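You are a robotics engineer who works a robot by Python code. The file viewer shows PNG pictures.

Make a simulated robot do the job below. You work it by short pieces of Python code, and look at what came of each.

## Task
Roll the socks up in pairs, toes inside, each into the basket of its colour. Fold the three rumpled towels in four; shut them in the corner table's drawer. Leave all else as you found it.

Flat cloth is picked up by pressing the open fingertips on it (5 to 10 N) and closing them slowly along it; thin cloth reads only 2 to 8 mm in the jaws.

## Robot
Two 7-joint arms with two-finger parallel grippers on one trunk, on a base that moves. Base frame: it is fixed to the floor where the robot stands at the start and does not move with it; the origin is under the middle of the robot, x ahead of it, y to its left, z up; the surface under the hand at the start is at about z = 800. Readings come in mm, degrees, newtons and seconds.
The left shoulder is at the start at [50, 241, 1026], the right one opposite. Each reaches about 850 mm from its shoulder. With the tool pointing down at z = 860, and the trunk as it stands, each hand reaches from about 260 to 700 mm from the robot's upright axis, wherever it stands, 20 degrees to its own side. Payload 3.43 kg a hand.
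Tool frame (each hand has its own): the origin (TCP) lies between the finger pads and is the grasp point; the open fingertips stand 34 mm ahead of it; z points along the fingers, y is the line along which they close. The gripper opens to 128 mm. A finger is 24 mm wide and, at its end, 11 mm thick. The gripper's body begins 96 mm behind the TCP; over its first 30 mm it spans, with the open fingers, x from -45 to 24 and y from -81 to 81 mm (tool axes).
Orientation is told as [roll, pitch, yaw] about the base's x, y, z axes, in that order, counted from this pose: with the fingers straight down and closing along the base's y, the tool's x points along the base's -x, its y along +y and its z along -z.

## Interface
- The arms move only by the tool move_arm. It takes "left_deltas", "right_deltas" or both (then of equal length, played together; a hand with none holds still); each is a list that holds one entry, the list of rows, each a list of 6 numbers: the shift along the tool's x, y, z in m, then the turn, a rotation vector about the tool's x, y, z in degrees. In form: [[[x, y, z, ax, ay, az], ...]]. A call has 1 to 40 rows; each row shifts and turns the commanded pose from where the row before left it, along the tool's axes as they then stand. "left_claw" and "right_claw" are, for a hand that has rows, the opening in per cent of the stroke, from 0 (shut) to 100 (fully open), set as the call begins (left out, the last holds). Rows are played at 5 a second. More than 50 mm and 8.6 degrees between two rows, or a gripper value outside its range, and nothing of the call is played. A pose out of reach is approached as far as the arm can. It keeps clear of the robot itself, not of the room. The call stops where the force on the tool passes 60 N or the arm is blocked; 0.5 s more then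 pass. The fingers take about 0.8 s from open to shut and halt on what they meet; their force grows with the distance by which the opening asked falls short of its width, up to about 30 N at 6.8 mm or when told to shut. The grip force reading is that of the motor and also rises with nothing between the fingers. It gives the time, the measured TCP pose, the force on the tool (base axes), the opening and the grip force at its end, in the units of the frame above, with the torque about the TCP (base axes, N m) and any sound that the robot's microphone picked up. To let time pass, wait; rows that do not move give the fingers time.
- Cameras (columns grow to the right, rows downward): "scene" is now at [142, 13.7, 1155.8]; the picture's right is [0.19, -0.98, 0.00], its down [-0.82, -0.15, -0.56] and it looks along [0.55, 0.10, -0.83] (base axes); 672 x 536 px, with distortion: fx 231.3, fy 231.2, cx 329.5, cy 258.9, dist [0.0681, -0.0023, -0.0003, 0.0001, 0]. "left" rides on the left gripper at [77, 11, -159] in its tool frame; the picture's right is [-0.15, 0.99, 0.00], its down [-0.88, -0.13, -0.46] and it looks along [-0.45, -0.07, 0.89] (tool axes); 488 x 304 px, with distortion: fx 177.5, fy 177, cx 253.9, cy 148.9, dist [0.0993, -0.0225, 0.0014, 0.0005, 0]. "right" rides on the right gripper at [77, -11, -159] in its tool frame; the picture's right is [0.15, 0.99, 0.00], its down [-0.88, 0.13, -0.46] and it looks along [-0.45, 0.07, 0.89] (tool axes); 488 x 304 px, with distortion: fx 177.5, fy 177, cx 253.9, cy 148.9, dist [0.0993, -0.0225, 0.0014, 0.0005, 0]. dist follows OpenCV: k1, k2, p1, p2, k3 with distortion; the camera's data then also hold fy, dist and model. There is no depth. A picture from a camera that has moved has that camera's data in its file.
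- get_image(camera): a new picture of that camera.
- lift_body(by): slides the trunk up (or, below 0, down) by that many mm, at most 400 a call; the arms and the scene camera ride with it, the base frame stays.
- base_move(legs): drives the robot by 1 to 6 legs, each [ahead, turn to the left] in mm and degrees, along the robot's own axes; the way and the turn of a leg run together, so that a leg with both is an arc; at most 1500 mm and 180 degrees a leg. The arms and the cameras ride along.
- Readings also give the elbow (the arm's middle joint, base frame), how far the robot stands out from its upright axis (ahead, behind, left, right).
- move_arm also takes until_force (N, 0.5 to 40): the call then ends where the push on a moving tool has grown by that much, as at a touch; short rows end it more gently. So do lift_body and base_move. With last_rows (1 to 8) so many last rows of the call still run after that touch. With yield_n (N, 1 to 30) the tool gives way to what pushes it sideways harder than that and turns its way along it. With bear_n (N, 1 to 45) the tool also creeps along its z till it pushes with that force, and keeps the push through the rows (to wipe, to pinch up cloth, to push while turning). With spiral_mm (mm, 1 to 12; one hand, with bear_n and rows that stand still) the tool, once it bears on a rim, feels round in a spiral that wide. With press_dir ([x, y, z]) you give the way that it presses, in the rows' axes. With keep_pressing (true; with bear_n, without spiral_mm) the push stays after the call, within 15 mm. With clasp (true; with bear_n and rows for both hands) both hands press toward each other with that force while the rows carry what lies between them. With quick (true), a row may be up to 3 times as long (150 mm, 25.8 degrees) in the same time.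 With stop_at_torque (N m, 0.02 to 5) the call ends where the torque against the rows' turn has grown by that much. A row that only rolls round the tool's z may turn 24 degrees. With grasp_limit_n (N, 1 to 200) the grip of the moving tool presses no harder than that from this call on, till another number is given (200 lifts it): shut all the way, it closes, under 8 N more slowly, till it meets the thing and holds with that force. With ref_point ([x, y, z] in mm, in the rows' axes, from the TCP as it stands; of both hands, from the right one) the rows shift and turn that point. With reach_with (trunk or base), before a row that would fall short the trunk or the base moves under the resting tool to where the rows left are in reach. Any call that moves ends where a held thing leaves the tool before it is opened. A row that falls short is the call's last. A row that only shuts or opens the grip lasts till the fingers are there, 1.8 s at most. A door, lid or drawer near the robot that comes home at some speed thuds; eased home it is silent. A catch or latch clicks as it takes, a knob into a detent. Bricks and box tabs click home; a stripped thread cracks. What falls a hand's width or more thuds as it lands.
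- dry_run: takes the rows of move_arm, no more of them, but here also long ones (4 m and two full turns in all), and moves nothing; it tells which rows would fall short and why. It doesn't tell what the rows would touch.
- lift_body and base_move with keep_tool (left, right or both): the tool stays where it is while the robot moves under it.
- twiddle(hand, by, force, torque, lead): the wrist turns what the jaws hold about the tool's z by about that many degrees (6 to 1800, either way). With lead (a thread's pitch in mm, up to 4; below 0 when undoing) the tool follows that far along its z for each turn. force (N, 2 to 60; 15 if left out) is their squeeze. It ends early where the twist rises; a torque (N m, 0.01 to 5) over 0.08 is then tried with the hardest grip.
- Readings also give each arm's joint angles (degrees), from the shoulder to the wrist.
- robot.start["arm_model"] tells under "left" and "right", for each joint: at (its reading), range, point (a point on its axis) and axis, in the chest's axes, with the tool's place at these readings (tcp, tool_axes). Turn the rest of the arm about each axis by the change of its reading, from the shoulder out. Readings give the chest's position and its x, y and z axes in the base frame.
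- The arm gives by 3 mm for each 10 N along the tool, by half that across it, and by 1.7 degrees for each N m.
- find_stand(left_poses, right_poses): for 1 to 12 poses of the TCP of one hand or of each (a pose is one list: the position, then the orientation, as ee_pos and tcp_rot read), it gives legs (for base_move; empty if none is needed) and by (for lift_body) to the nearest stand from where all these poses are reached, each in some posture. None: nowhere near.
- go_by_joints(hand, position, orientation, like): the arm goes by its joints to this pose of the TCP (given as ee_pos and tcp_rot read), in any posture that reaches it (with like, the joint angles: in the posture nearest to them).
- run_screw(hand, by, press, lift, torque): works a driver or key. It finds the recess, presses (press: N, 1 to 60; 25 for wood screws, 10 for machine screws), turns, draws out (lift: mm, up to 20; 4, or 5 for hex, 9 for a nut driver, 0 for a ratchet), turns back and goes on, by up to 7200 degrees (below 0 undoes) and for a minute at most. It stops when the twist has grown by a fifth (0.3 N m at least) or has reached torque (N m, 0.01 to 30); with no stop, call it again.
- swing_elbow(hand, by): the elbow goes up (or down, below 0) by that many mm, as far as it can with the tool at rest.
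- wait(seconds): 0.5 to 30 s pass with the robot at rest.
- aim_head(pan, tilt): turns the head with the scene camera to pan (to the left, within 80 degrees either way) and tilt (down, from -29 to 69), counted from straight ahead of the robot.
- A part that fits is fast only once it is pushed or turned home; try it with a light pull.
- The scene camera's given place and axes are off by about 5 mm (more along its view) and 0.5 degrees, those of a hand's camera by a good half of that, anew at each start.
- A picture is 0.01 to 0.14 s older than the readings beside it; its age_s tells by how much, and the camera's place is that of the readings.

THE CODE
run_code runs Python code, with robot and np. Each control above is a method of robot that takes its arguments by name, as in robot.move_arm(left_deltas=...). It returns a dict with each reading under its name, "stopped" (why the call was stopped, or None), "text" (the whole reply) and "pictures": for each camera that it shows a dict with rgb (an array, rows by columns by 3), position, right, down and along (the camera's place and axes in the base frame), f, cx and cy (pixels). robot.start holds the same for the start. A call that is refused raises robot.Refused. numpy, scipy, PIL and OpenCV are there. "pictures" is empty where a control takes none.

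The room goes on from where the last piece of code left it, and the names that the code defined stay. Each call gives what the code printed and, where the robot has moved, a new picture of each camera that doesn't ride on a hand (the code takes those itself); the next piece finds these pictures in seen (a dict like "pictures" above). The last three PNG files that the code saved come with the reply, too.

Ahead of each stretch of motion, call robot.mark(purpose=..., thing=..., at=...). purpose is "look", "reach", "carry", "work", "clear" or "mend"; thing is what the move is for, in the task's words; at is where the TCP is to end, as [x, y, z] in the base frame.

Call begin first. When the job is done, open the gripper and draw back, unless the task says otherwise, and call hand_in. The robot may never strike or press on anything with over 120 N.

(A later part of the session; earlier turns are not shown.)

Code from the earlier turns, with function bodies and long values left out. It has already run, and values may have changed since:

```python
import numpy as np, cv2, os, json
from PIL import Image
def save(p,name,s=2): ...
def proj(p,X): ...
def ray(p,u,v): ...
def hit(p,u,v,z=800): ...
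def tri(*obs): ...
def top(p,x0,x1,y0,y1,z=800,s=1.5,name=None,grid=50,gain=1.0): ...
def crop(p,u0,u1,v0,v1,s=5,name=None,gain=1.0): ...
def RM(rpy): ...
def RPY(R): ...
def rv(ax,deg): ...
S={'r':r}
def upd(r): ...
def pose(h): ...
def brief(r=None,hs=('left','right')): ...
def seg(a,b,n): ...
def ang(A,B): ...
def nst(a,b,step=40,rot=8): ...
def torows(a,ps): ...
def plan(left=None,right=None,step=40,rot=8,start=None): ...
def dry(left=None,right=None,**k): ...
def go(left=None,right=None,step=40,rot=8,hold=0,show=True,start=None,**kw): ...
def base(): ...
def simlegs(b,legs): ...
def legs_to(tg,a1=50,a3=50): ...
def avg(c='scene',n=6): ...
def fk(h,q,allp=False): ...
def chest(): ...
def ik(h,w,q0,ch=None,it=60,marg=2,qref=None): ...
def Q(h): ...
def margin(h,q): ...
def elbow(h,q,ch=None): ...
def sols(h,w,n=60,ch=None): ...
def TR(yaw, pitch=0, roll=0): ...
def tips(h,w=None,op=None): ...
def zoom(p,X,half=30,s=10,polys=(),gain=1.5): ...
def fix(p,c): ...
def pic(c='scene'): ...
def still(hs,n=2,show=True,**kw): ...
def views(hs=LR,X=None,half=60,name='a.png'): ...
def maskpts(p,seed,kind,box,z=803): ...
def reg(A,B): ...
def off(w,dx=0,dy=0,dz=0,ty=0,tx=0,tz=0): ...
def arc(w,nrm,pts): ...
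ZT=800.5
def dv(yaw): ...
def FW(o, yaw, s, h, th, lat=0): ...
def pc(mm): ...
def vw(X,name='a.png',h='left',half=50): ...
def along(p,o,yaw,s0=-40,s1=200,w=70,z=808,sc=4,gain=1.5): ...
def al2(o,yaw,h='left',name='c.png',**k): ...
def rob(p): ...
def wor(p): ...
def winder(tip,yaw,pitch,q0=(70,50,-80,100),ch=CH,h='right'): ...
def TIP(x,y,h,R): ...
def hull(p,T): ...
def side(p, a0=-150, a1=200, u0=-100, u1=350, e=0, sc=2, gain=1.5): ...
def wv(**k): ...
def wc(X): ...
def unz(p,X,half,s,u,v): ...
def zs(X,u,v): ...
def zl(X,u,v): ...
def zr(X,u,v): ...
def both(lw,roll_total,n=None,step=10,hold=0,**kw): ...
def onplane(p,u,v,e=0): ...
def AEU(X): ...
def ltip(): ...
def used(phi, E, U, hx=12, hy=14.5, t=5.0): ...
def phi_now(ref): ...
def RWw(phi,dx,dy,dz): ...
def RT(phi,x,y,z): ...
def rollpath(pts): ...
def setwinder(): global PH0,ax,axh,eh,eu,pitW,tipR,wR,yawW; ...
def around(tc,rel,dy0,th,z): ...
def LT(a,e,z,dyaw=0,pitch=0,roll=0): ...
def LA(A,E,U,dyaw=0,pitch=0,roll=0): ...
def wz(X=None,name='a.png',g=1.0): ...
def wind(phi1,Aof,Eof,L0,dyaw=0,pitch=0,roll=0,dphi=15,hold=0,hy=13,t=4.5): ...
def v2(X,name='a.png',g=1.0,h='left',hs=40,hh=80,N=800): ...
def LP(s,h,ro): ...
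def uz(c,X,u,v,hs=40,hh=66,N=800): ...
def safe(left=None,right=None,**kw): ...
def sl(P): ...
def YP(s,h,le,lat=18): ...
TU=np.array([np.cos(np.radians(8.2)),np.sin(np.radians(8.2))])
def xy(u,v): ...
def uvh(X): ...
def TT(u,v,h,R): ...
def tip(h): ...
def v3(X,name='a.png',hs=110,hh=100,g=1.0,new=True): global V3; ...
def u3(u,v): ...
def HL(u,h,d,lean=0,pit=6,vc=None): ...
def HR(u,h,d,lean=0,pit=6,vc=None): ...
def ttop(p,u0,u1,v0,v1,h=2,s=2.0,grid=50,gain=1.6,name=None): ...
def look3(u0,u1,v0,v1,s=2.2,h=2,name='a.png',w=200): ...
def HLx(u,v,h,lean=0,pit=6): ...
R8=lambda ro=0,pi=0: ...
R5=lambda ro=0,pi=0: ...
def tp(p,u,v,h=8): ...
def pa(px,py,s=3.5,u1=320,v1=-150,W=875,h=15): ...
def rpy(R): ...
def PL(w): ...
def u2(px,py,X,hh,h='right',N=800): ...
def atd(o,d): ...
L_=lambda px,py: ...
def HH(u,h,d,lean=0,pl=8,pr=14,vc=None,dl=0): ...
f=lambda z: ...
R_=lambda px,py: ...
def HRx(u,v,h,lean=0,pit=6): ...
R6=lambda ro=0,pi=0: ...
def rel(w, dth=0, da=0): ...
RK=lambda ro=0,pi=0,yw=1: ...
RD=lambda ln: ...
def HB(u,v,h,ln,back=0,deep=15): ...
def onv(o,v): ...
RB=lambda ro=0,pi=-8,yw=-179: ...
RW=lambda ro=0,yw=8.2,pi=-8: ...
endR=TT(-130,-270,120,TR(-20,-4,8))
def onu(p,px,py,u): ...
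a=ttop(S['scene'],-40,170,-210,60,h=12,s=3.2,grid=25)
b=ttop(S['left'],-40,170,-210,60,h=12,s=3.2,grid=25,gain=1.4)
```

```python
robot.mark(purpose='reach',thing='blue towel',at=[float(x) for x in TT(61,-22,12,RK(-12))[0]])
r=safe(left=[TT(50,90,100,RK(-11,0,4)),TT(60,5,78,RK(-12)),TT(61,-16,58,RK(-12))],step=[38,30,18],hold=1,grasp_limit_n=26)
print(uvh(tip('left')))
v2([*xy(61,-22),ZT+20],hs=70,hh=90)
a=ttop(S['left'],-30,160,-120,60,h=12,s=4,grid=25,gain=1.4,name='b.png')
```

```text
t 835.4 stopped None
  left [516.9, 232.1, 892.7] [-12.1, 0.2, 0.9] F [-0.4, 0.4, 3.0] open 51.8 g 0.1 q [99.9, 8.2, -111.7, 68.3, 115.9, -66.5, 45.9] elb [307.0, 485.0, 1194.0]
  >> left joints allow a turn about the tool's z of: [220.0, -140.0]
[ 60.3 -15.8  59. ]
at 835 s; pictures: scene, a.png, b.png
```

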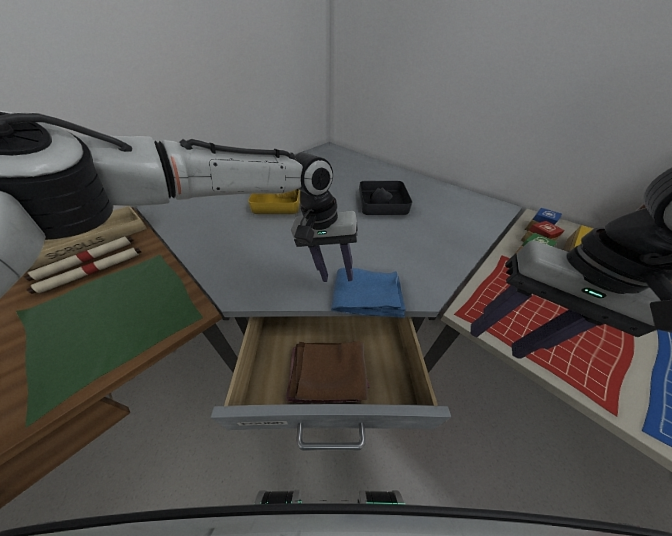

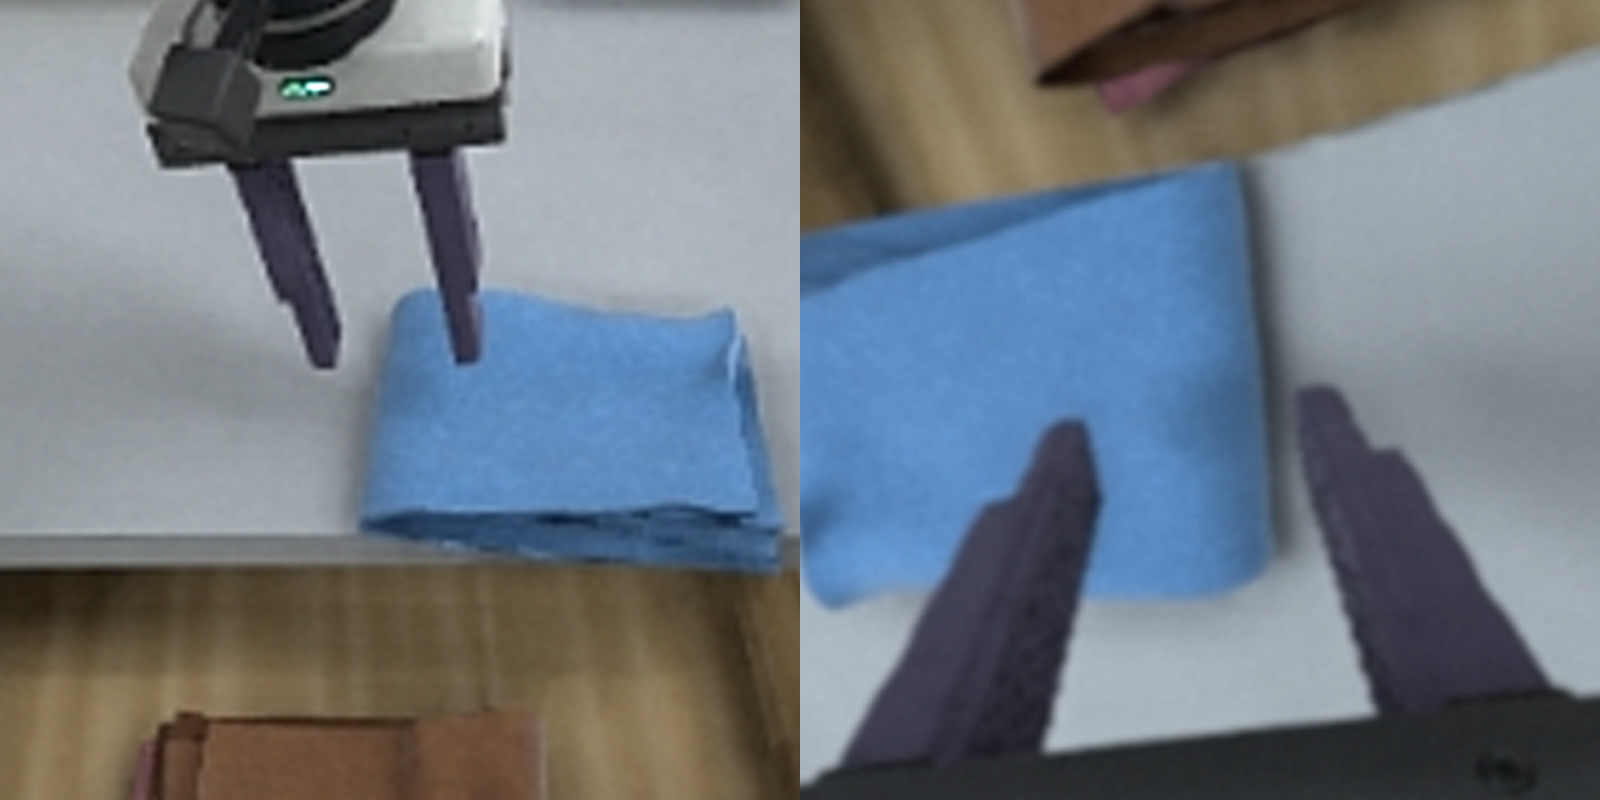

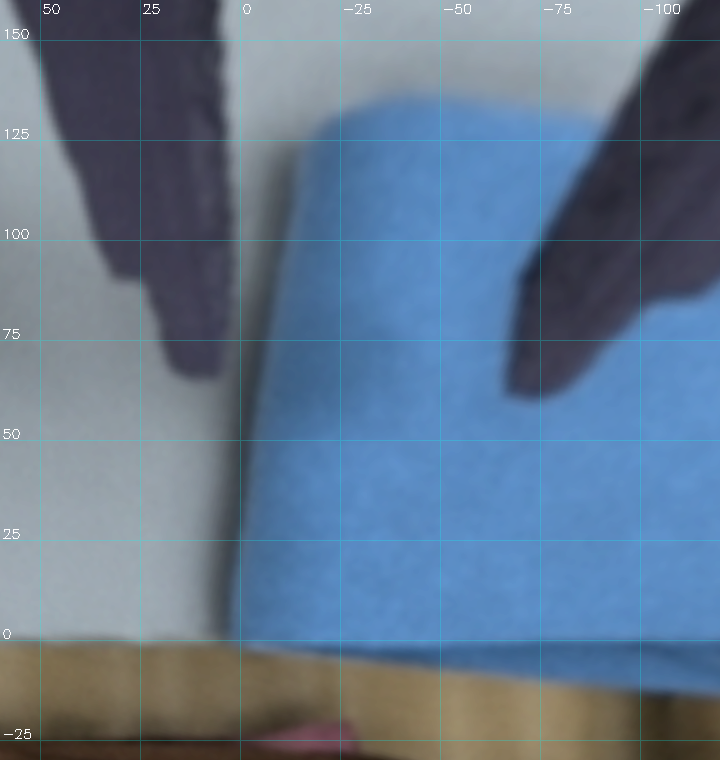

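```python
r=go(left=[TT(61,-22,12,RK(-12))],step=12,show=False)
r=still(['left'],4,bear_n=8)
print(uvh(tip('left')))
v2([*xy(61,-22),ZT+10],hs=70,hh=90)
```

```text
t 837.7 stopped None
  left [519.2, 225.7, 841.8] [-12.3, 0.2, 0.9] F [-1.9, 0.1, 5.3] open 51.8 g 0.1 q [93.9, 6.2, -112.6, 65.1, 112.6, -62.9, 45.2] elb [313.0, 475.0, 1162.0]
  >> left joints allow a turn about the tool's z of: [220.0, -140.0]
[ 61.6 -22.6   8.1]
at 838 s; pictures: scene, a.png
```

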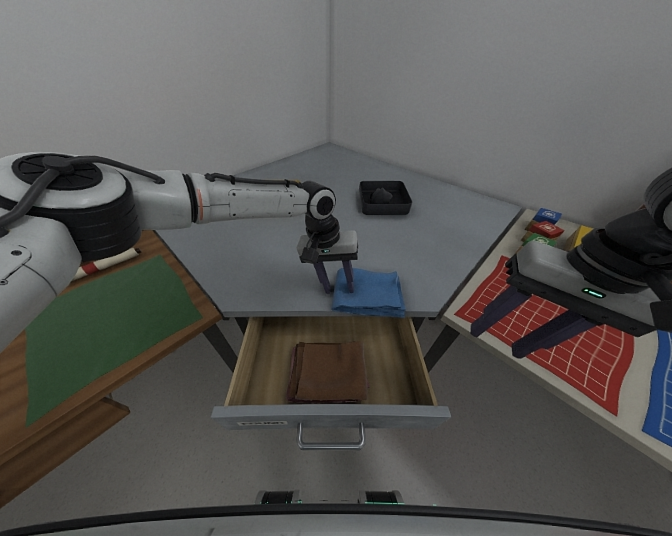

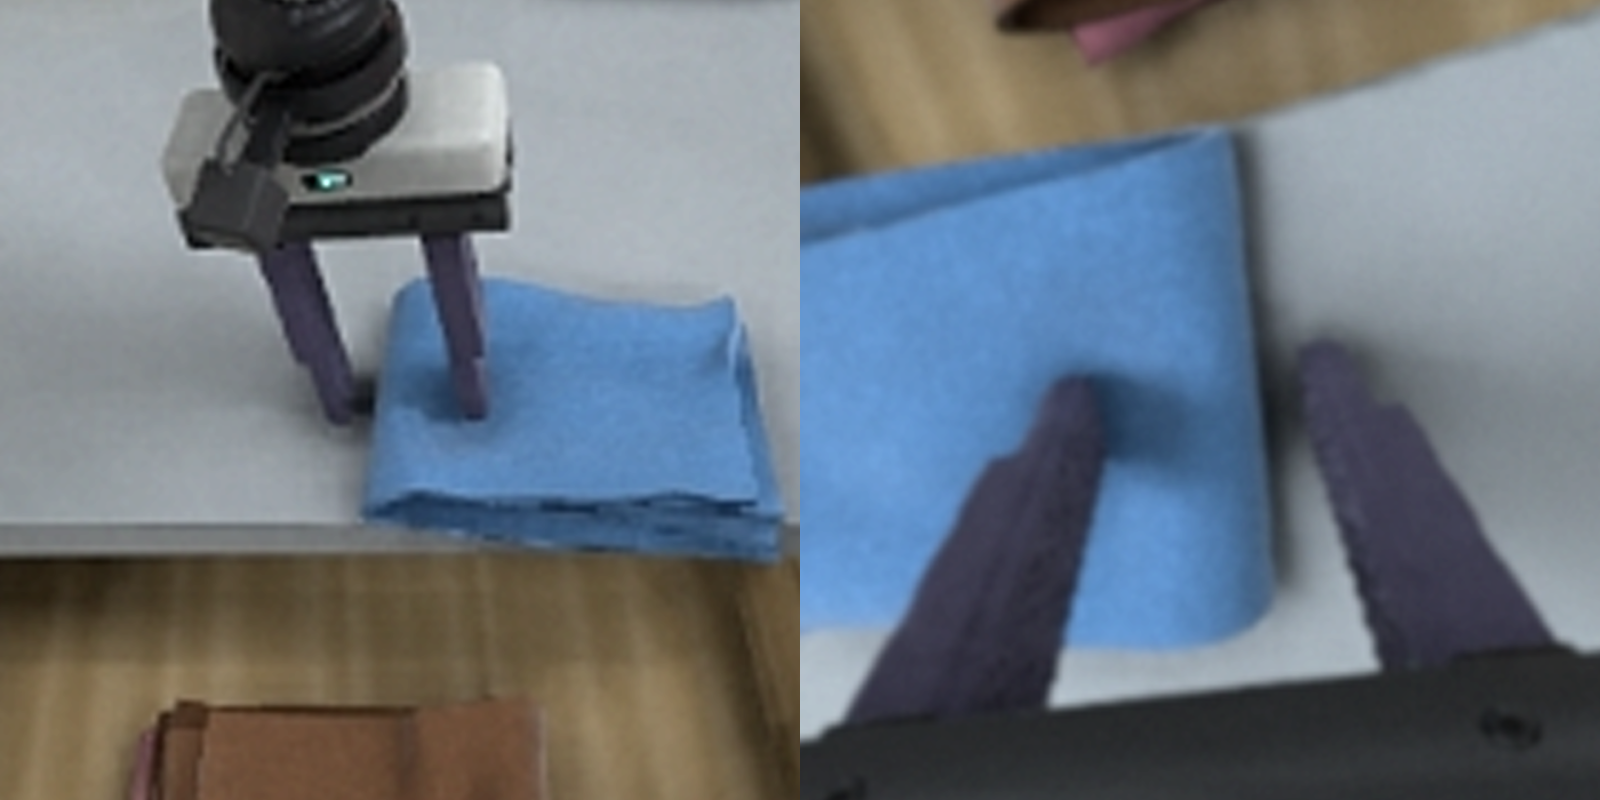

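```python
r=go(left=[TT(60,-34,6.5,RK(-19))],step=2.05,left_claw=0,hold=4)
print(uvh(tip('left')))
v2([*xy(61,-30),ZT+10],hs=70,hh=90)
```

```text
t 839.4 stopped None
  left [519.6, 215.7, 842.3] [-19.2, -0.4, 1.0] F [-0.6, -1.4, 11.0] open 13.3 g 15.5 q [91.5, 9.6, -109.5, 67.0, 113.7, -58.9, 42.5] elb [309.0, 493.0, 1149.0]
  >> left joints allow a turn about the tool's z of: [210.0, -150.0]
[ 60.4 -36.5   9.7]
at 839 s; pictures: scene, a.png
```

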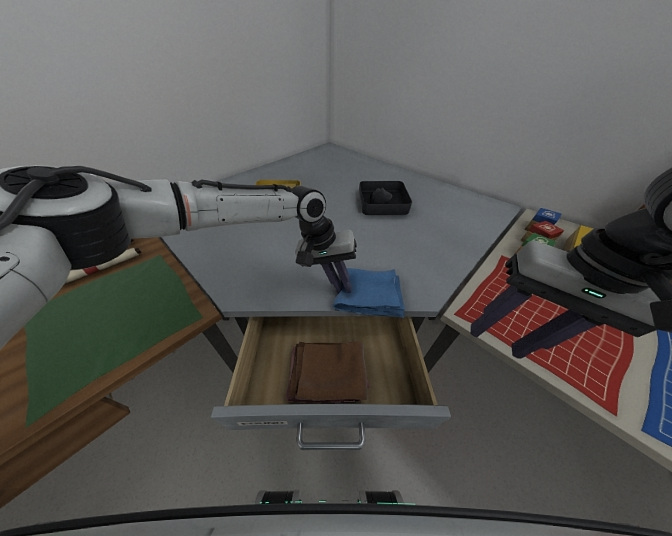

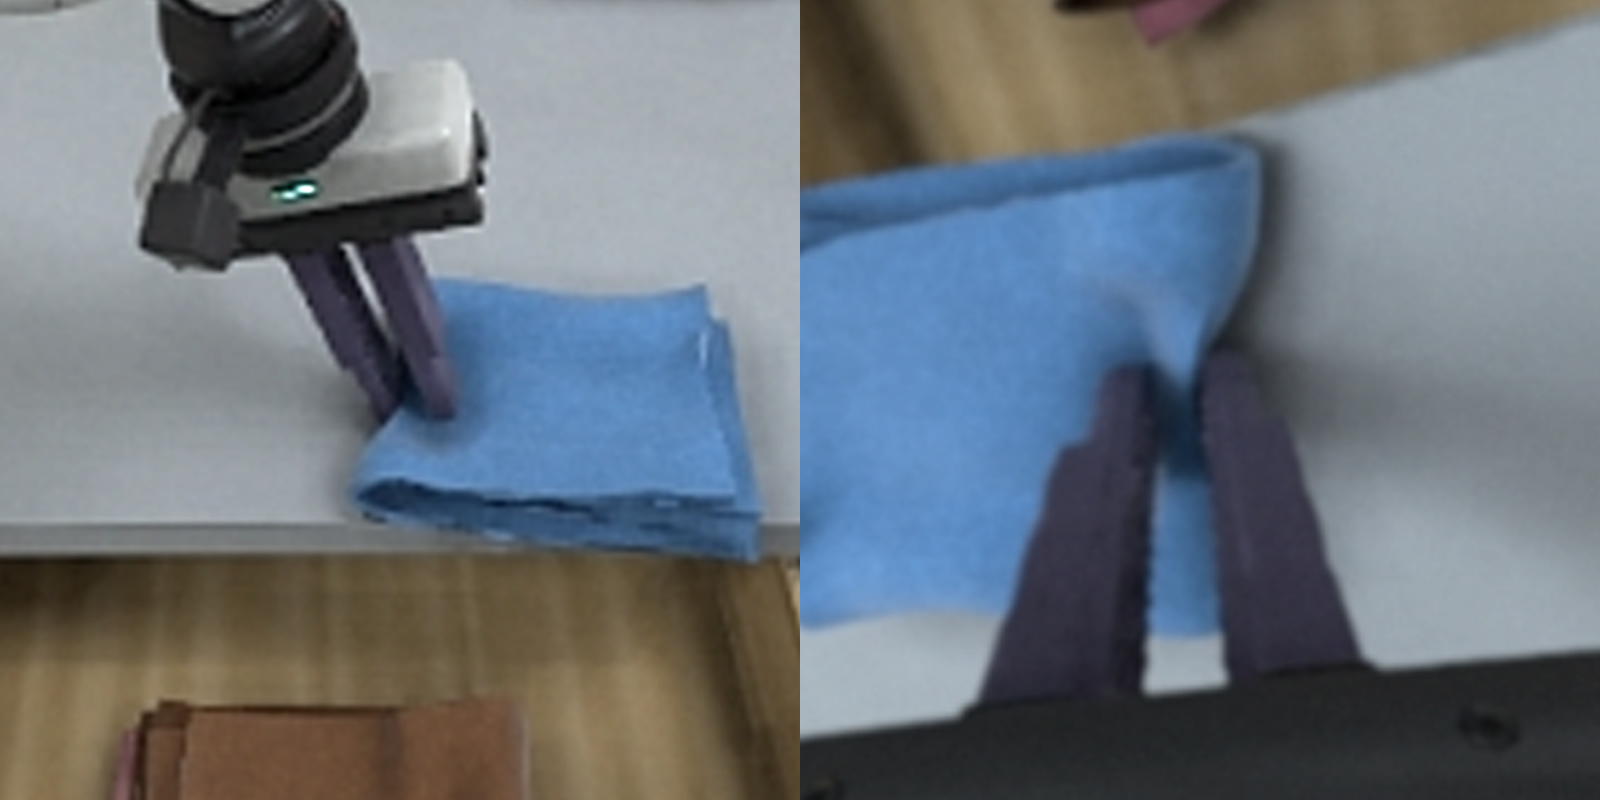

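```python
robot.mark(purpose='carry',thing='blue towel into the drawer',at=[float(x) for x in TT(-100,50,-50,R8(-19))[0]])
r=go(left=[TT(60,-40,25,RK(-18)),TT(58,-52,58,RK(-16))],step=[6,12],hold=1)
print(uvh(tip('left')))
v3([*xy(55,-70),ZT+30],hs=70,hh=90)
```

```text
t 841.0 stopped None
  left [518.7, 200.2, 886.2] [-15.6, 0.1, 1.1] F [-1.4, -2.1, 1.3] open 10.5 g 23.6 q [97.2, 5.8, -109.4, 66.1, 115.6, -64.4, 46.5] elb [312.0, 472.0, 1181.0]
  >> left joints allow a turn about the tool's z of: [220.0, -140.0]
[ 57.3 -49.6  53. ]
at 841 s; pictures: scene, a.png
```

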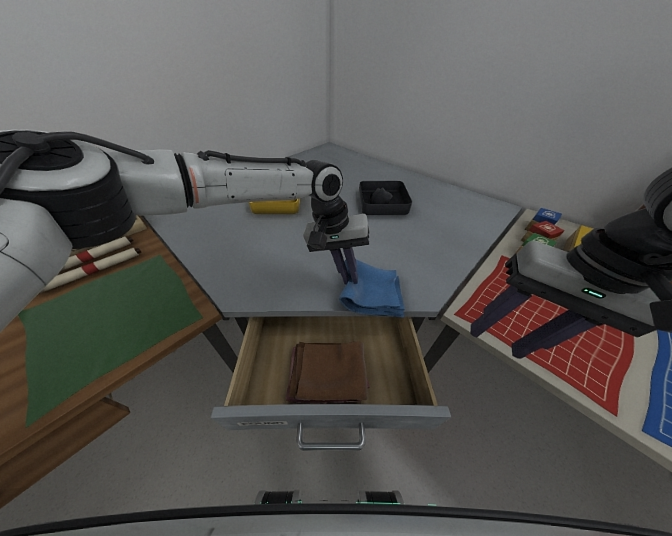

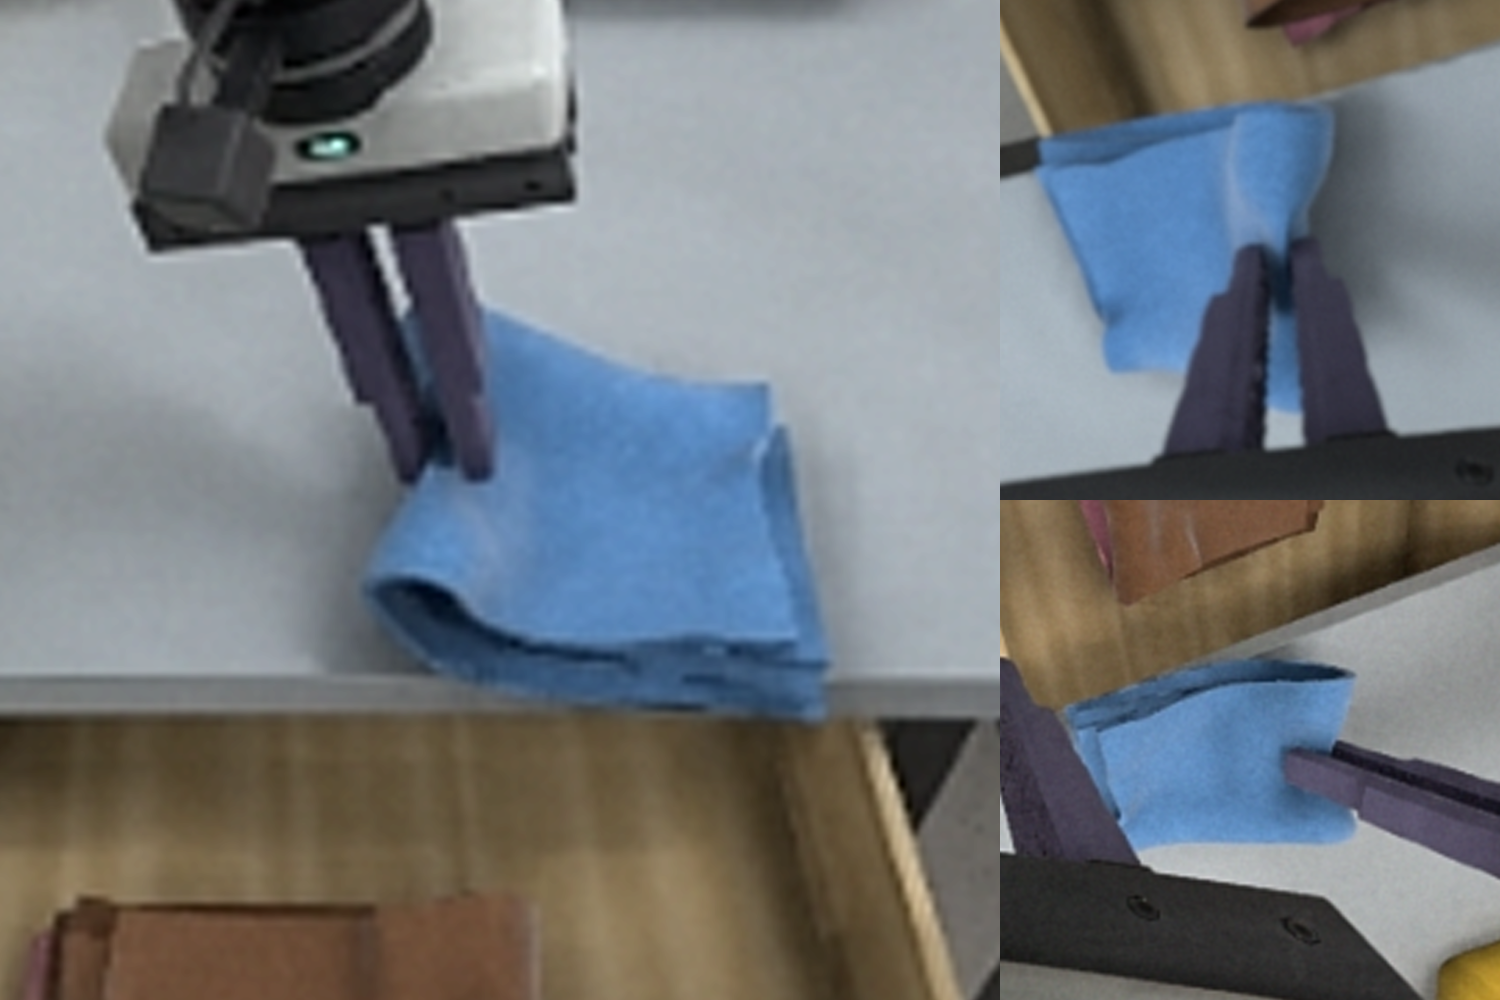

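```python
w=[TT(55,-78,120,RK(-12)),TT(48,-100,185,RK(-9)),TT(20,-108,208,RK(-8,0,3)),TT(-50,-108,200,RK(-8,0,6)),TT(-95,-106,160,R8(-10)),TT(-100,-102,100,R8(-11))]
lay=[TT(-100,-76,78,R8(-12)),TT(-100,-46,58,R8(-13)),TT(-100,-10,32,R8(-15)),TT(-100,28,-2,R8(-17)),TT(-100,55,-35,R8(-19)),TT(-100,66,-54,R8(-19))]
d=robot.dry_run(**plan(left=w+lay,step=60,rot=12))['text']; print(d)
if 'every row is in reach' in d:
    r=go(left=w,step=[18,22,22,24,22,18],hold=3)
    print(uvh(tip('left')))
    v3([*xy(-100,-70),ZT-10],hs=100,hh=110)
```

```text
every row is in reach
t 846.3 stopped None
  left [369.6, 122.6, 934.2] [-10.8, -0.1, 8.2] F [-0.6, -0.3, 1.9] open 10.2 g 21.6 q [113.7, 0.5, -110.2, 96.9, 113.2, -58.2, 87.7] elb [294.0, 441.0, 1267.0]
  >> left joints allow a turn about the tool's z of: [260.0, -100.0]
[-100.1 -102.5  100.3]
at 847 s; pictures: scene, a.png
```

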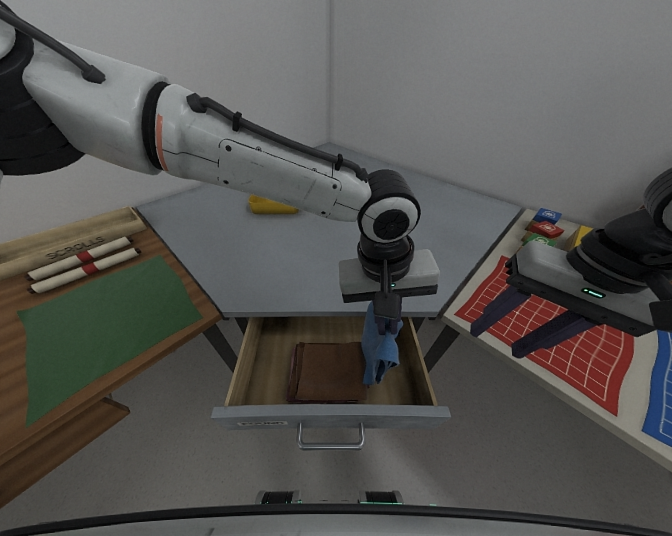

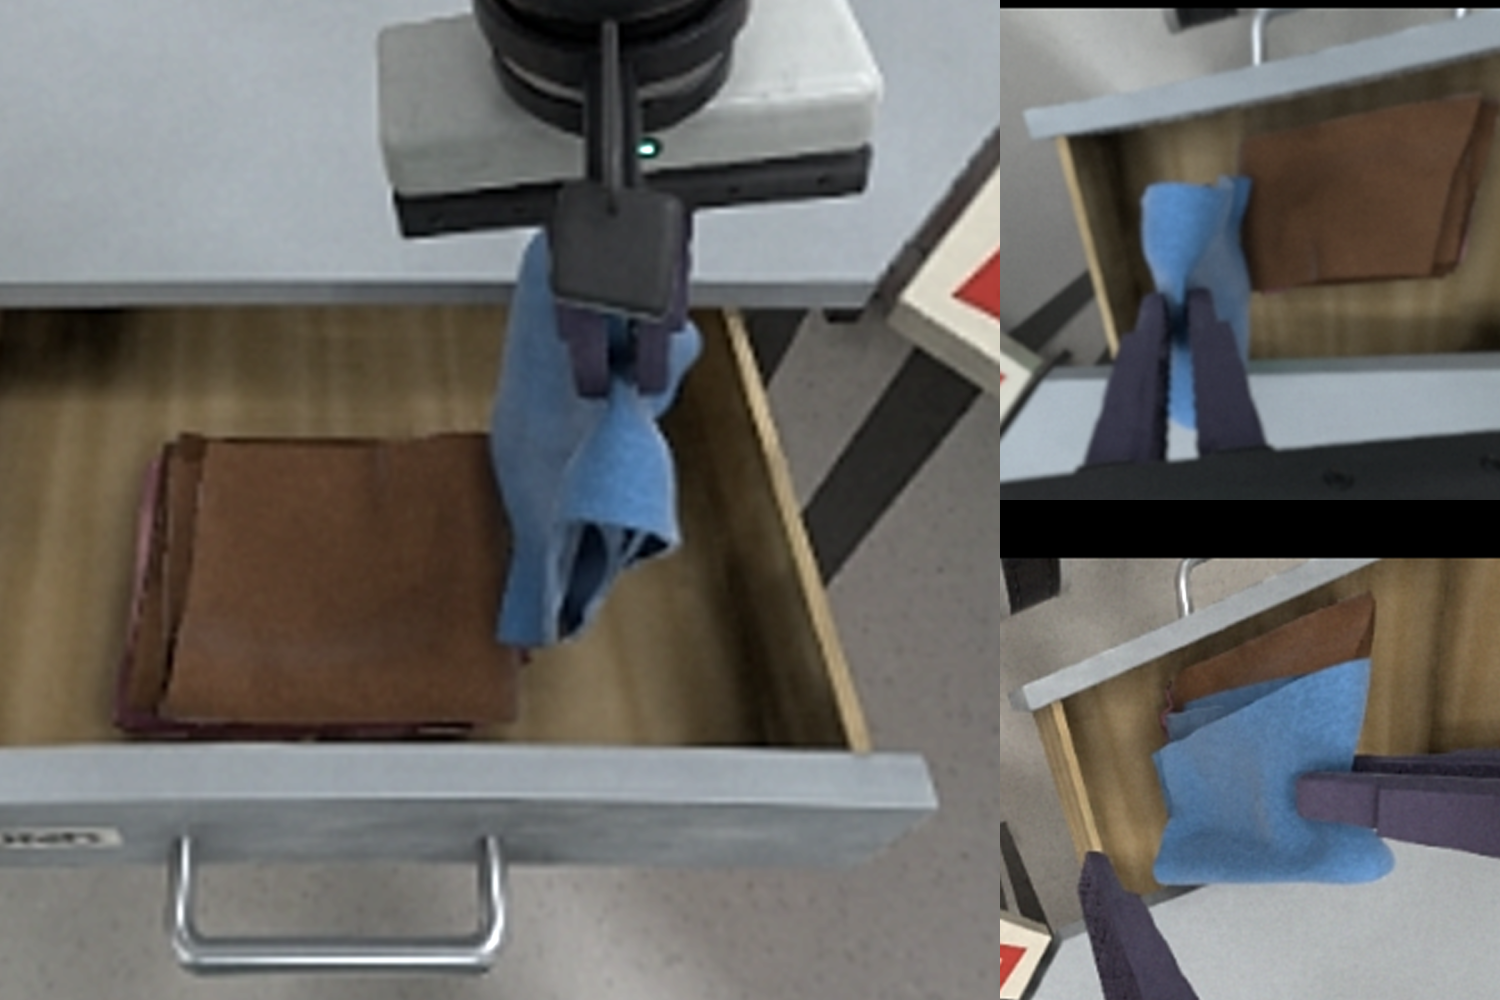

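```python
for nm,obs in [('near left bottom',[(501,640),(1250,178),(1168,712)]),('near mid',[(555,642),(1225,178),(1168,728)]),('far right bottom',[(697,335),(1157,878)]),('near top',[(620,525),(1180,184),(1368,660)]),('near right',[(672,545),(1165,748)]),('far top',[(545,235),(1186,428),(1390,862)])]:
    X,e=tri(*[u3(*q) for q in obs]); print(nm,uvh(X),e)
Image.fromarray(np.hstack([zoom(S['scene'],np.array([*xy(-100,-100),ZT+20]),50,8,gain=2),cv2.resize(zoom(S['right'],np.array([*xy(-100,-100),ZT+20]),70,6,gain=1.6),(800,800))])).save('b.png')
```

```text
near left bottom [-130.5  -77.2 -117.8] [9.9, 7.0, 6.3]
near mid [-133.1  -96.3  -86.2] [3.3, 9.7, 6.7]
far right bottom [ -26.5 -169.2    0.4] [0.6, 0.6]
near top [-158.9  -90.2  111.9] [0.9, 2.3, 1.9]
near right [-124.8 -138.2   -3.3] [4.7, 4.7]
far top [-54.5 -89.3 128.8] [12.4, 12.3, 1.7]
at 847 s; pictures: b.png
```

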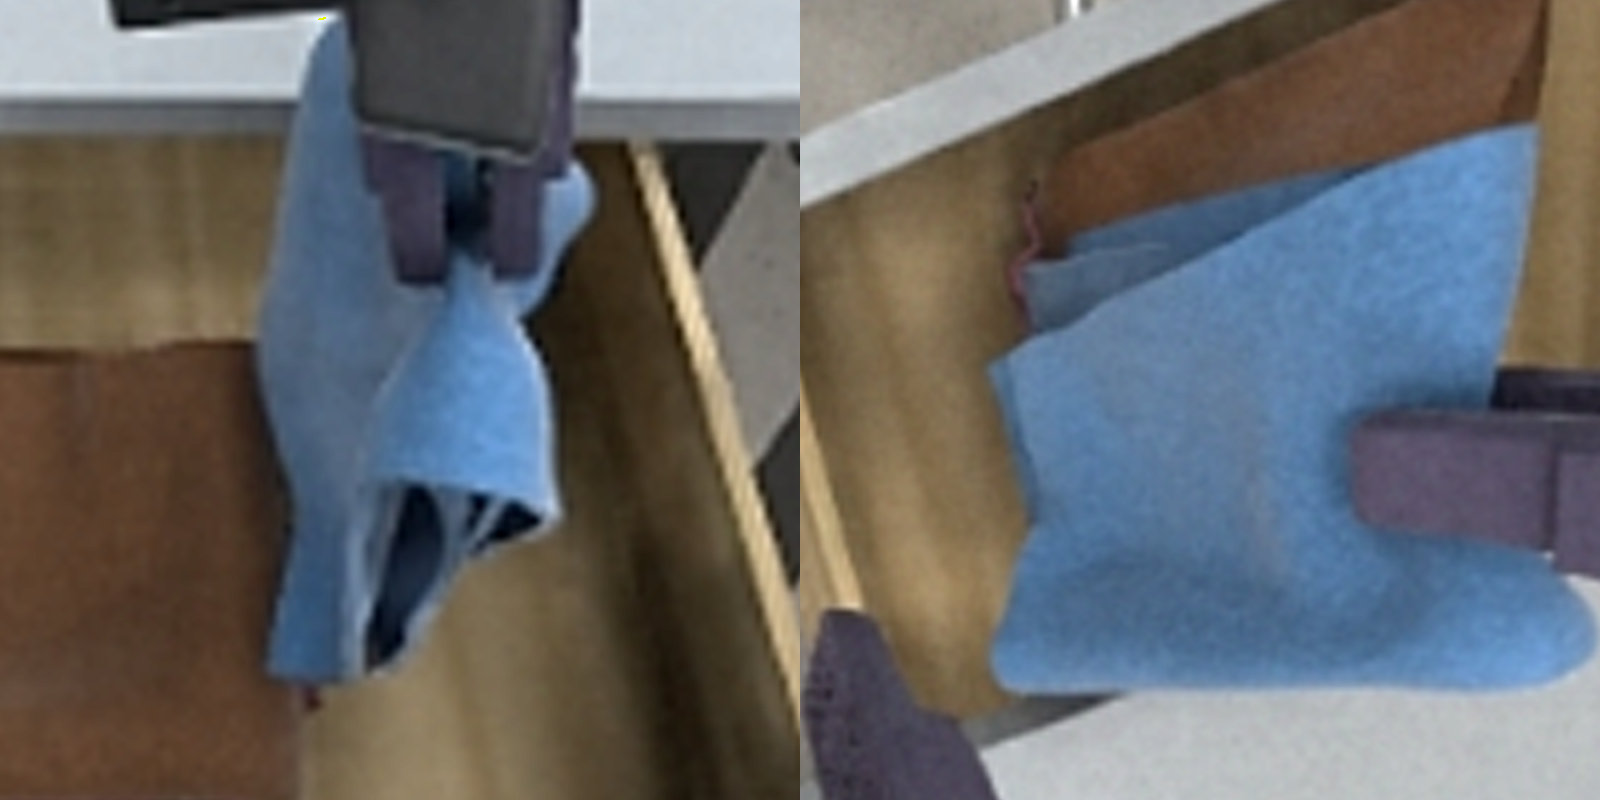

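```python
Xc=np.array([*xy(-100,-100),ZT+20])
def rz(px,py): return unz(S['right'],Xc,70,6,(px-800+.5)*840/800-.5,(py+.5)*840/800-.5)
def sz(px,py): return unz(S['scene'],Xc,50,8,px,py)
for nm,s_,r_ in [('L1',(270,672),(1075,238)),('L1b',(270,672),(1028,265)),('L2',(345,682),(1028,265)),('L2b',(368,682),(1028,265)),('R',(368,682),(990,368)),('R2',(400,668),(990,368)),('R3',(465,562),(1008,358))]:
    X,e=tri(sz(*s_),rz(*r_)); print(nm,uvh(X),e)
print([uvh(hit(*sz(270,672),z=ZT+h)).round() for h in(-40,-50,-60,-70)])
print([uvh(hit(*u3(1250,178),z=ZT+h)).round() for h in(-40,-50,-60,-70)])
print([uvh(hit(*rz(1000,675),z=ZT+h)).round() for h in(-20,-40,-50,-60)])
print([uvh(hit(*rz(990,368),z=ZT+h)).round() for h in(-20,-40,-50,-60)])
```

```text
L1 [-134.9  -74.9  -89. ] [5.6, 5.6]
L1b [-126.5  -79.4 -119.9] [6.9, 6.9]
L2 [-135.2  -95.1  -87.5] [3.2, 3.2]
L2b [-137.5  -99.7  -77.7] [2.5, 2.5]
R [-110.9 -106.4 -121.2] [10.2, 10.2]
R2 [-113.8 -113.2 -103.4] [9.0, 9.0]
R3 [-116.4 -125.4  -47.5] [2.2, 2.2]
[array([-145.,  -67.,  -40.]), array([-142.,  -68.,  -50.]), array([-138.,  -70.,  -60.]), array([-135.,  -71.,  -70.])]
[array([-144.,  -69.,  -40.]), array([-143.,  -69.,  -50.]), array([-142.,  -70.,  -60.]), array([-140.,  -70.,  -70.])]
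[array([ -17., -163.,  -20.]), array([  -6., -156.,  -40.]), array([  -0., -153.,  -50.]), array([   5., -150.,  -60.])]
[array([-124., -144.,  -20.]), array([-120., -136.,  -40.]), array([-117., -132.,  -50.]), array([-115., -128.,  -60.])]
at 847 s; pictures: none, as the robot has not moved
```

```python
lay=[TT(-104,-116,84,R8(-11,-6)),TT(-104,-96,63,R8(-12,-7)),TT(-104,-60,45,R8(-13,-7)),TT(-104,-20,22,R8(-15,-7))]
r=safe(left=lay,step=[8,12,15,16],hold=1)
print(uvh(tip('left')))
v3([*xy(-100,-30),ZT-50],hs=80,hh=110)
```

```text
t 850.6 stopped None
  left [357.1, 206.2, 854.7] [-14.8, 7.1, 8.3] F [-0.4, -0.4, 2.4] open 9.9 g 21.7 q [104.2, 16.1, -118.3, 105.3, 108.8, -49.8, 79.0] elb [291.0, 526.0, 1213.0]
  >> left joints allow a turn about the tool's z of: [250.0, -130.0]
[-104.6  -20.3   21.6]
at 851 s; pictures: scene, a.png
```

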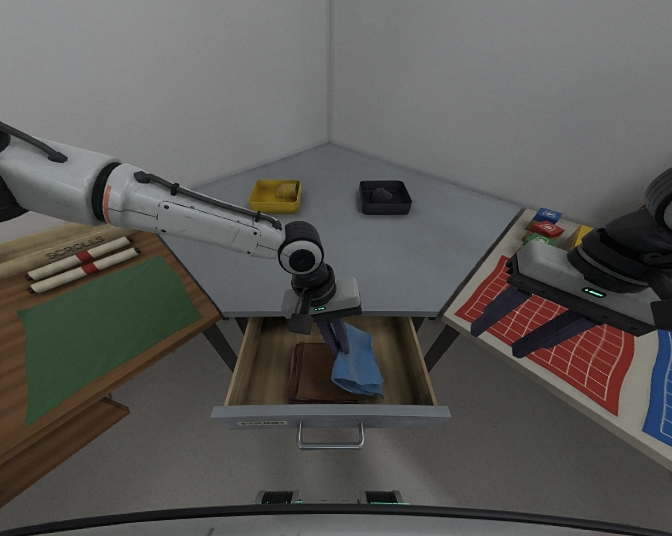

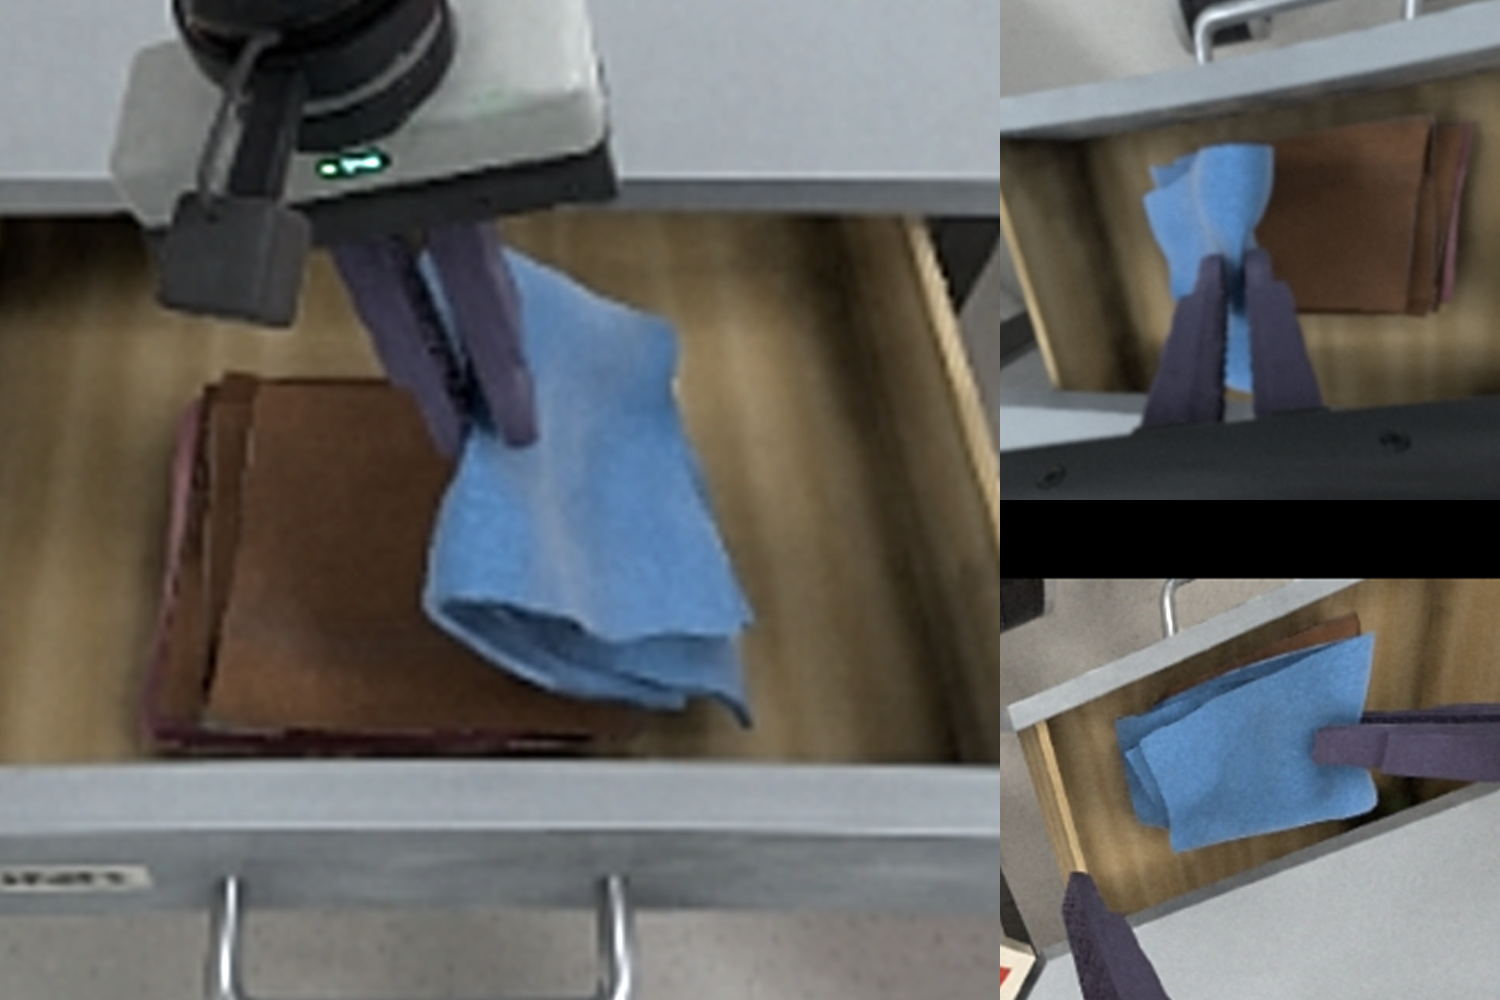

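```python
lay=[TT(-104,22,-6,R8(-17,-7)),TT(-104,52,-33,R8(-19,-6)),TT(-104,68,-52,R8(-19,-5))]
r=safe(left=lay,step=[16,14,12],hold=1)
print(uvh(tip('left')))
v3([*xy(-100,0),ZT-50],hs=80,hh=110)
```

```text
t 852.9 stopped None
  left [343.7, 295.3, 780.1] [-19.2, 5.4, 8.1] F [-1.3, -1.1, 1.6] open 9.9 g 21.9 q [95.0, 33.4, -124.8, 111.3, 94.7, -41.4, 71.4] elb [251.0, 610.0, 1160.0]
  >> left joints allow a turn about the tool's z of: [240.0, -110.0]
[-104.2   67.4  -52.4]
at 853 s; pictures: scene, a.png
```

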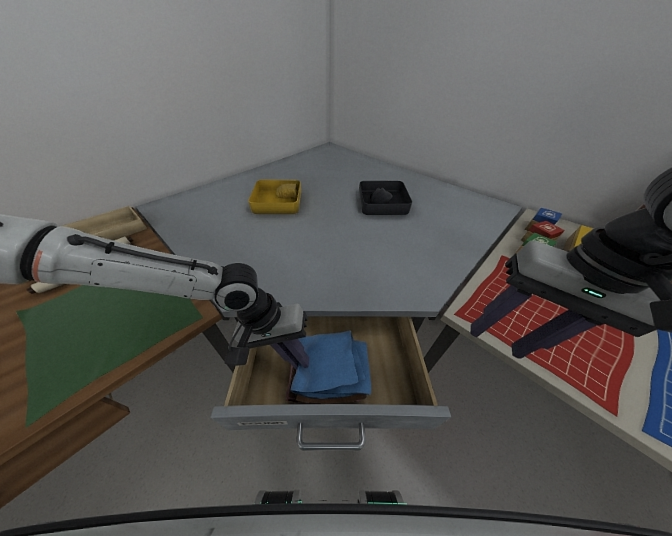

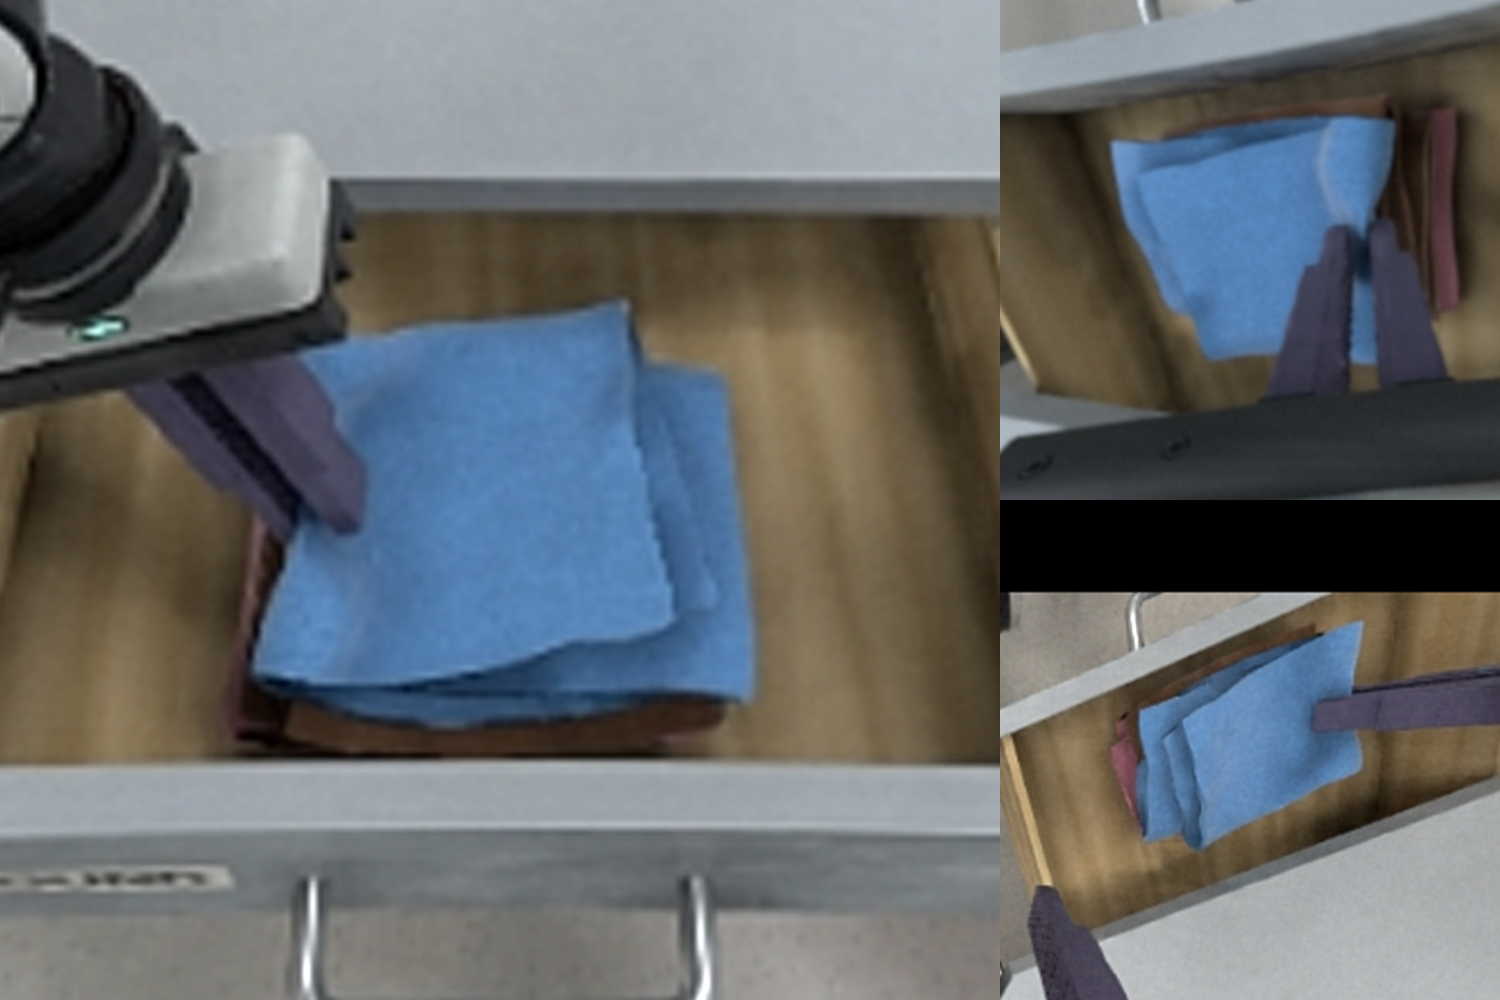

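```python
Xc=np.array([*xy(-100,-10),ZT-65])
A=zoom(S['scene'],Xc,55,8,gain=2.1); B=zoom(S['right'],Xc,55,8,gain=1.9); C=zoom(S['left'],Xc,110,4,gain=1.6)
Image.fromarray(np.hstack([A,B])).save('b.png'); Image.fromarray(C).save('c.png')
for nm,obs in [('top near',[(672,622),(1139,174),(1183,722)]),('2nd near',[(716,606),(1163,731)]),('3rd near',[(752,697),(1112,142),(1140,711)]),('top far',[(626,300),(1211,360),(1199,848)]),('low far',[(724,373),(1146,840)]),('spine near',[(256,672),(1393,121),(1362,621)])]:
    X,e=tri(*[u3(*q) for q in obs]); print(nm,uvh(X),e)
```

```text
top near [-143.7  -57.6  -45.6] [3.4, 3.2, 1.0]
2nd near [-139.1  -73.5  -46.9] [4.2, 4.2]
3rd near [-162.2  -84.   -59.1] [3.6, 2.2, 1.7]
top far [-23.4 -50.9 -50.2] [3.0, 1.5, 4.4]
low far [-43.9 -89.9 -72. ] [3.6, 3.6]
spine near [-158.1   86.9  -49.1] [5.1, 3.6, 1.9]
at 853 s; pictures: b.png, c.png
```

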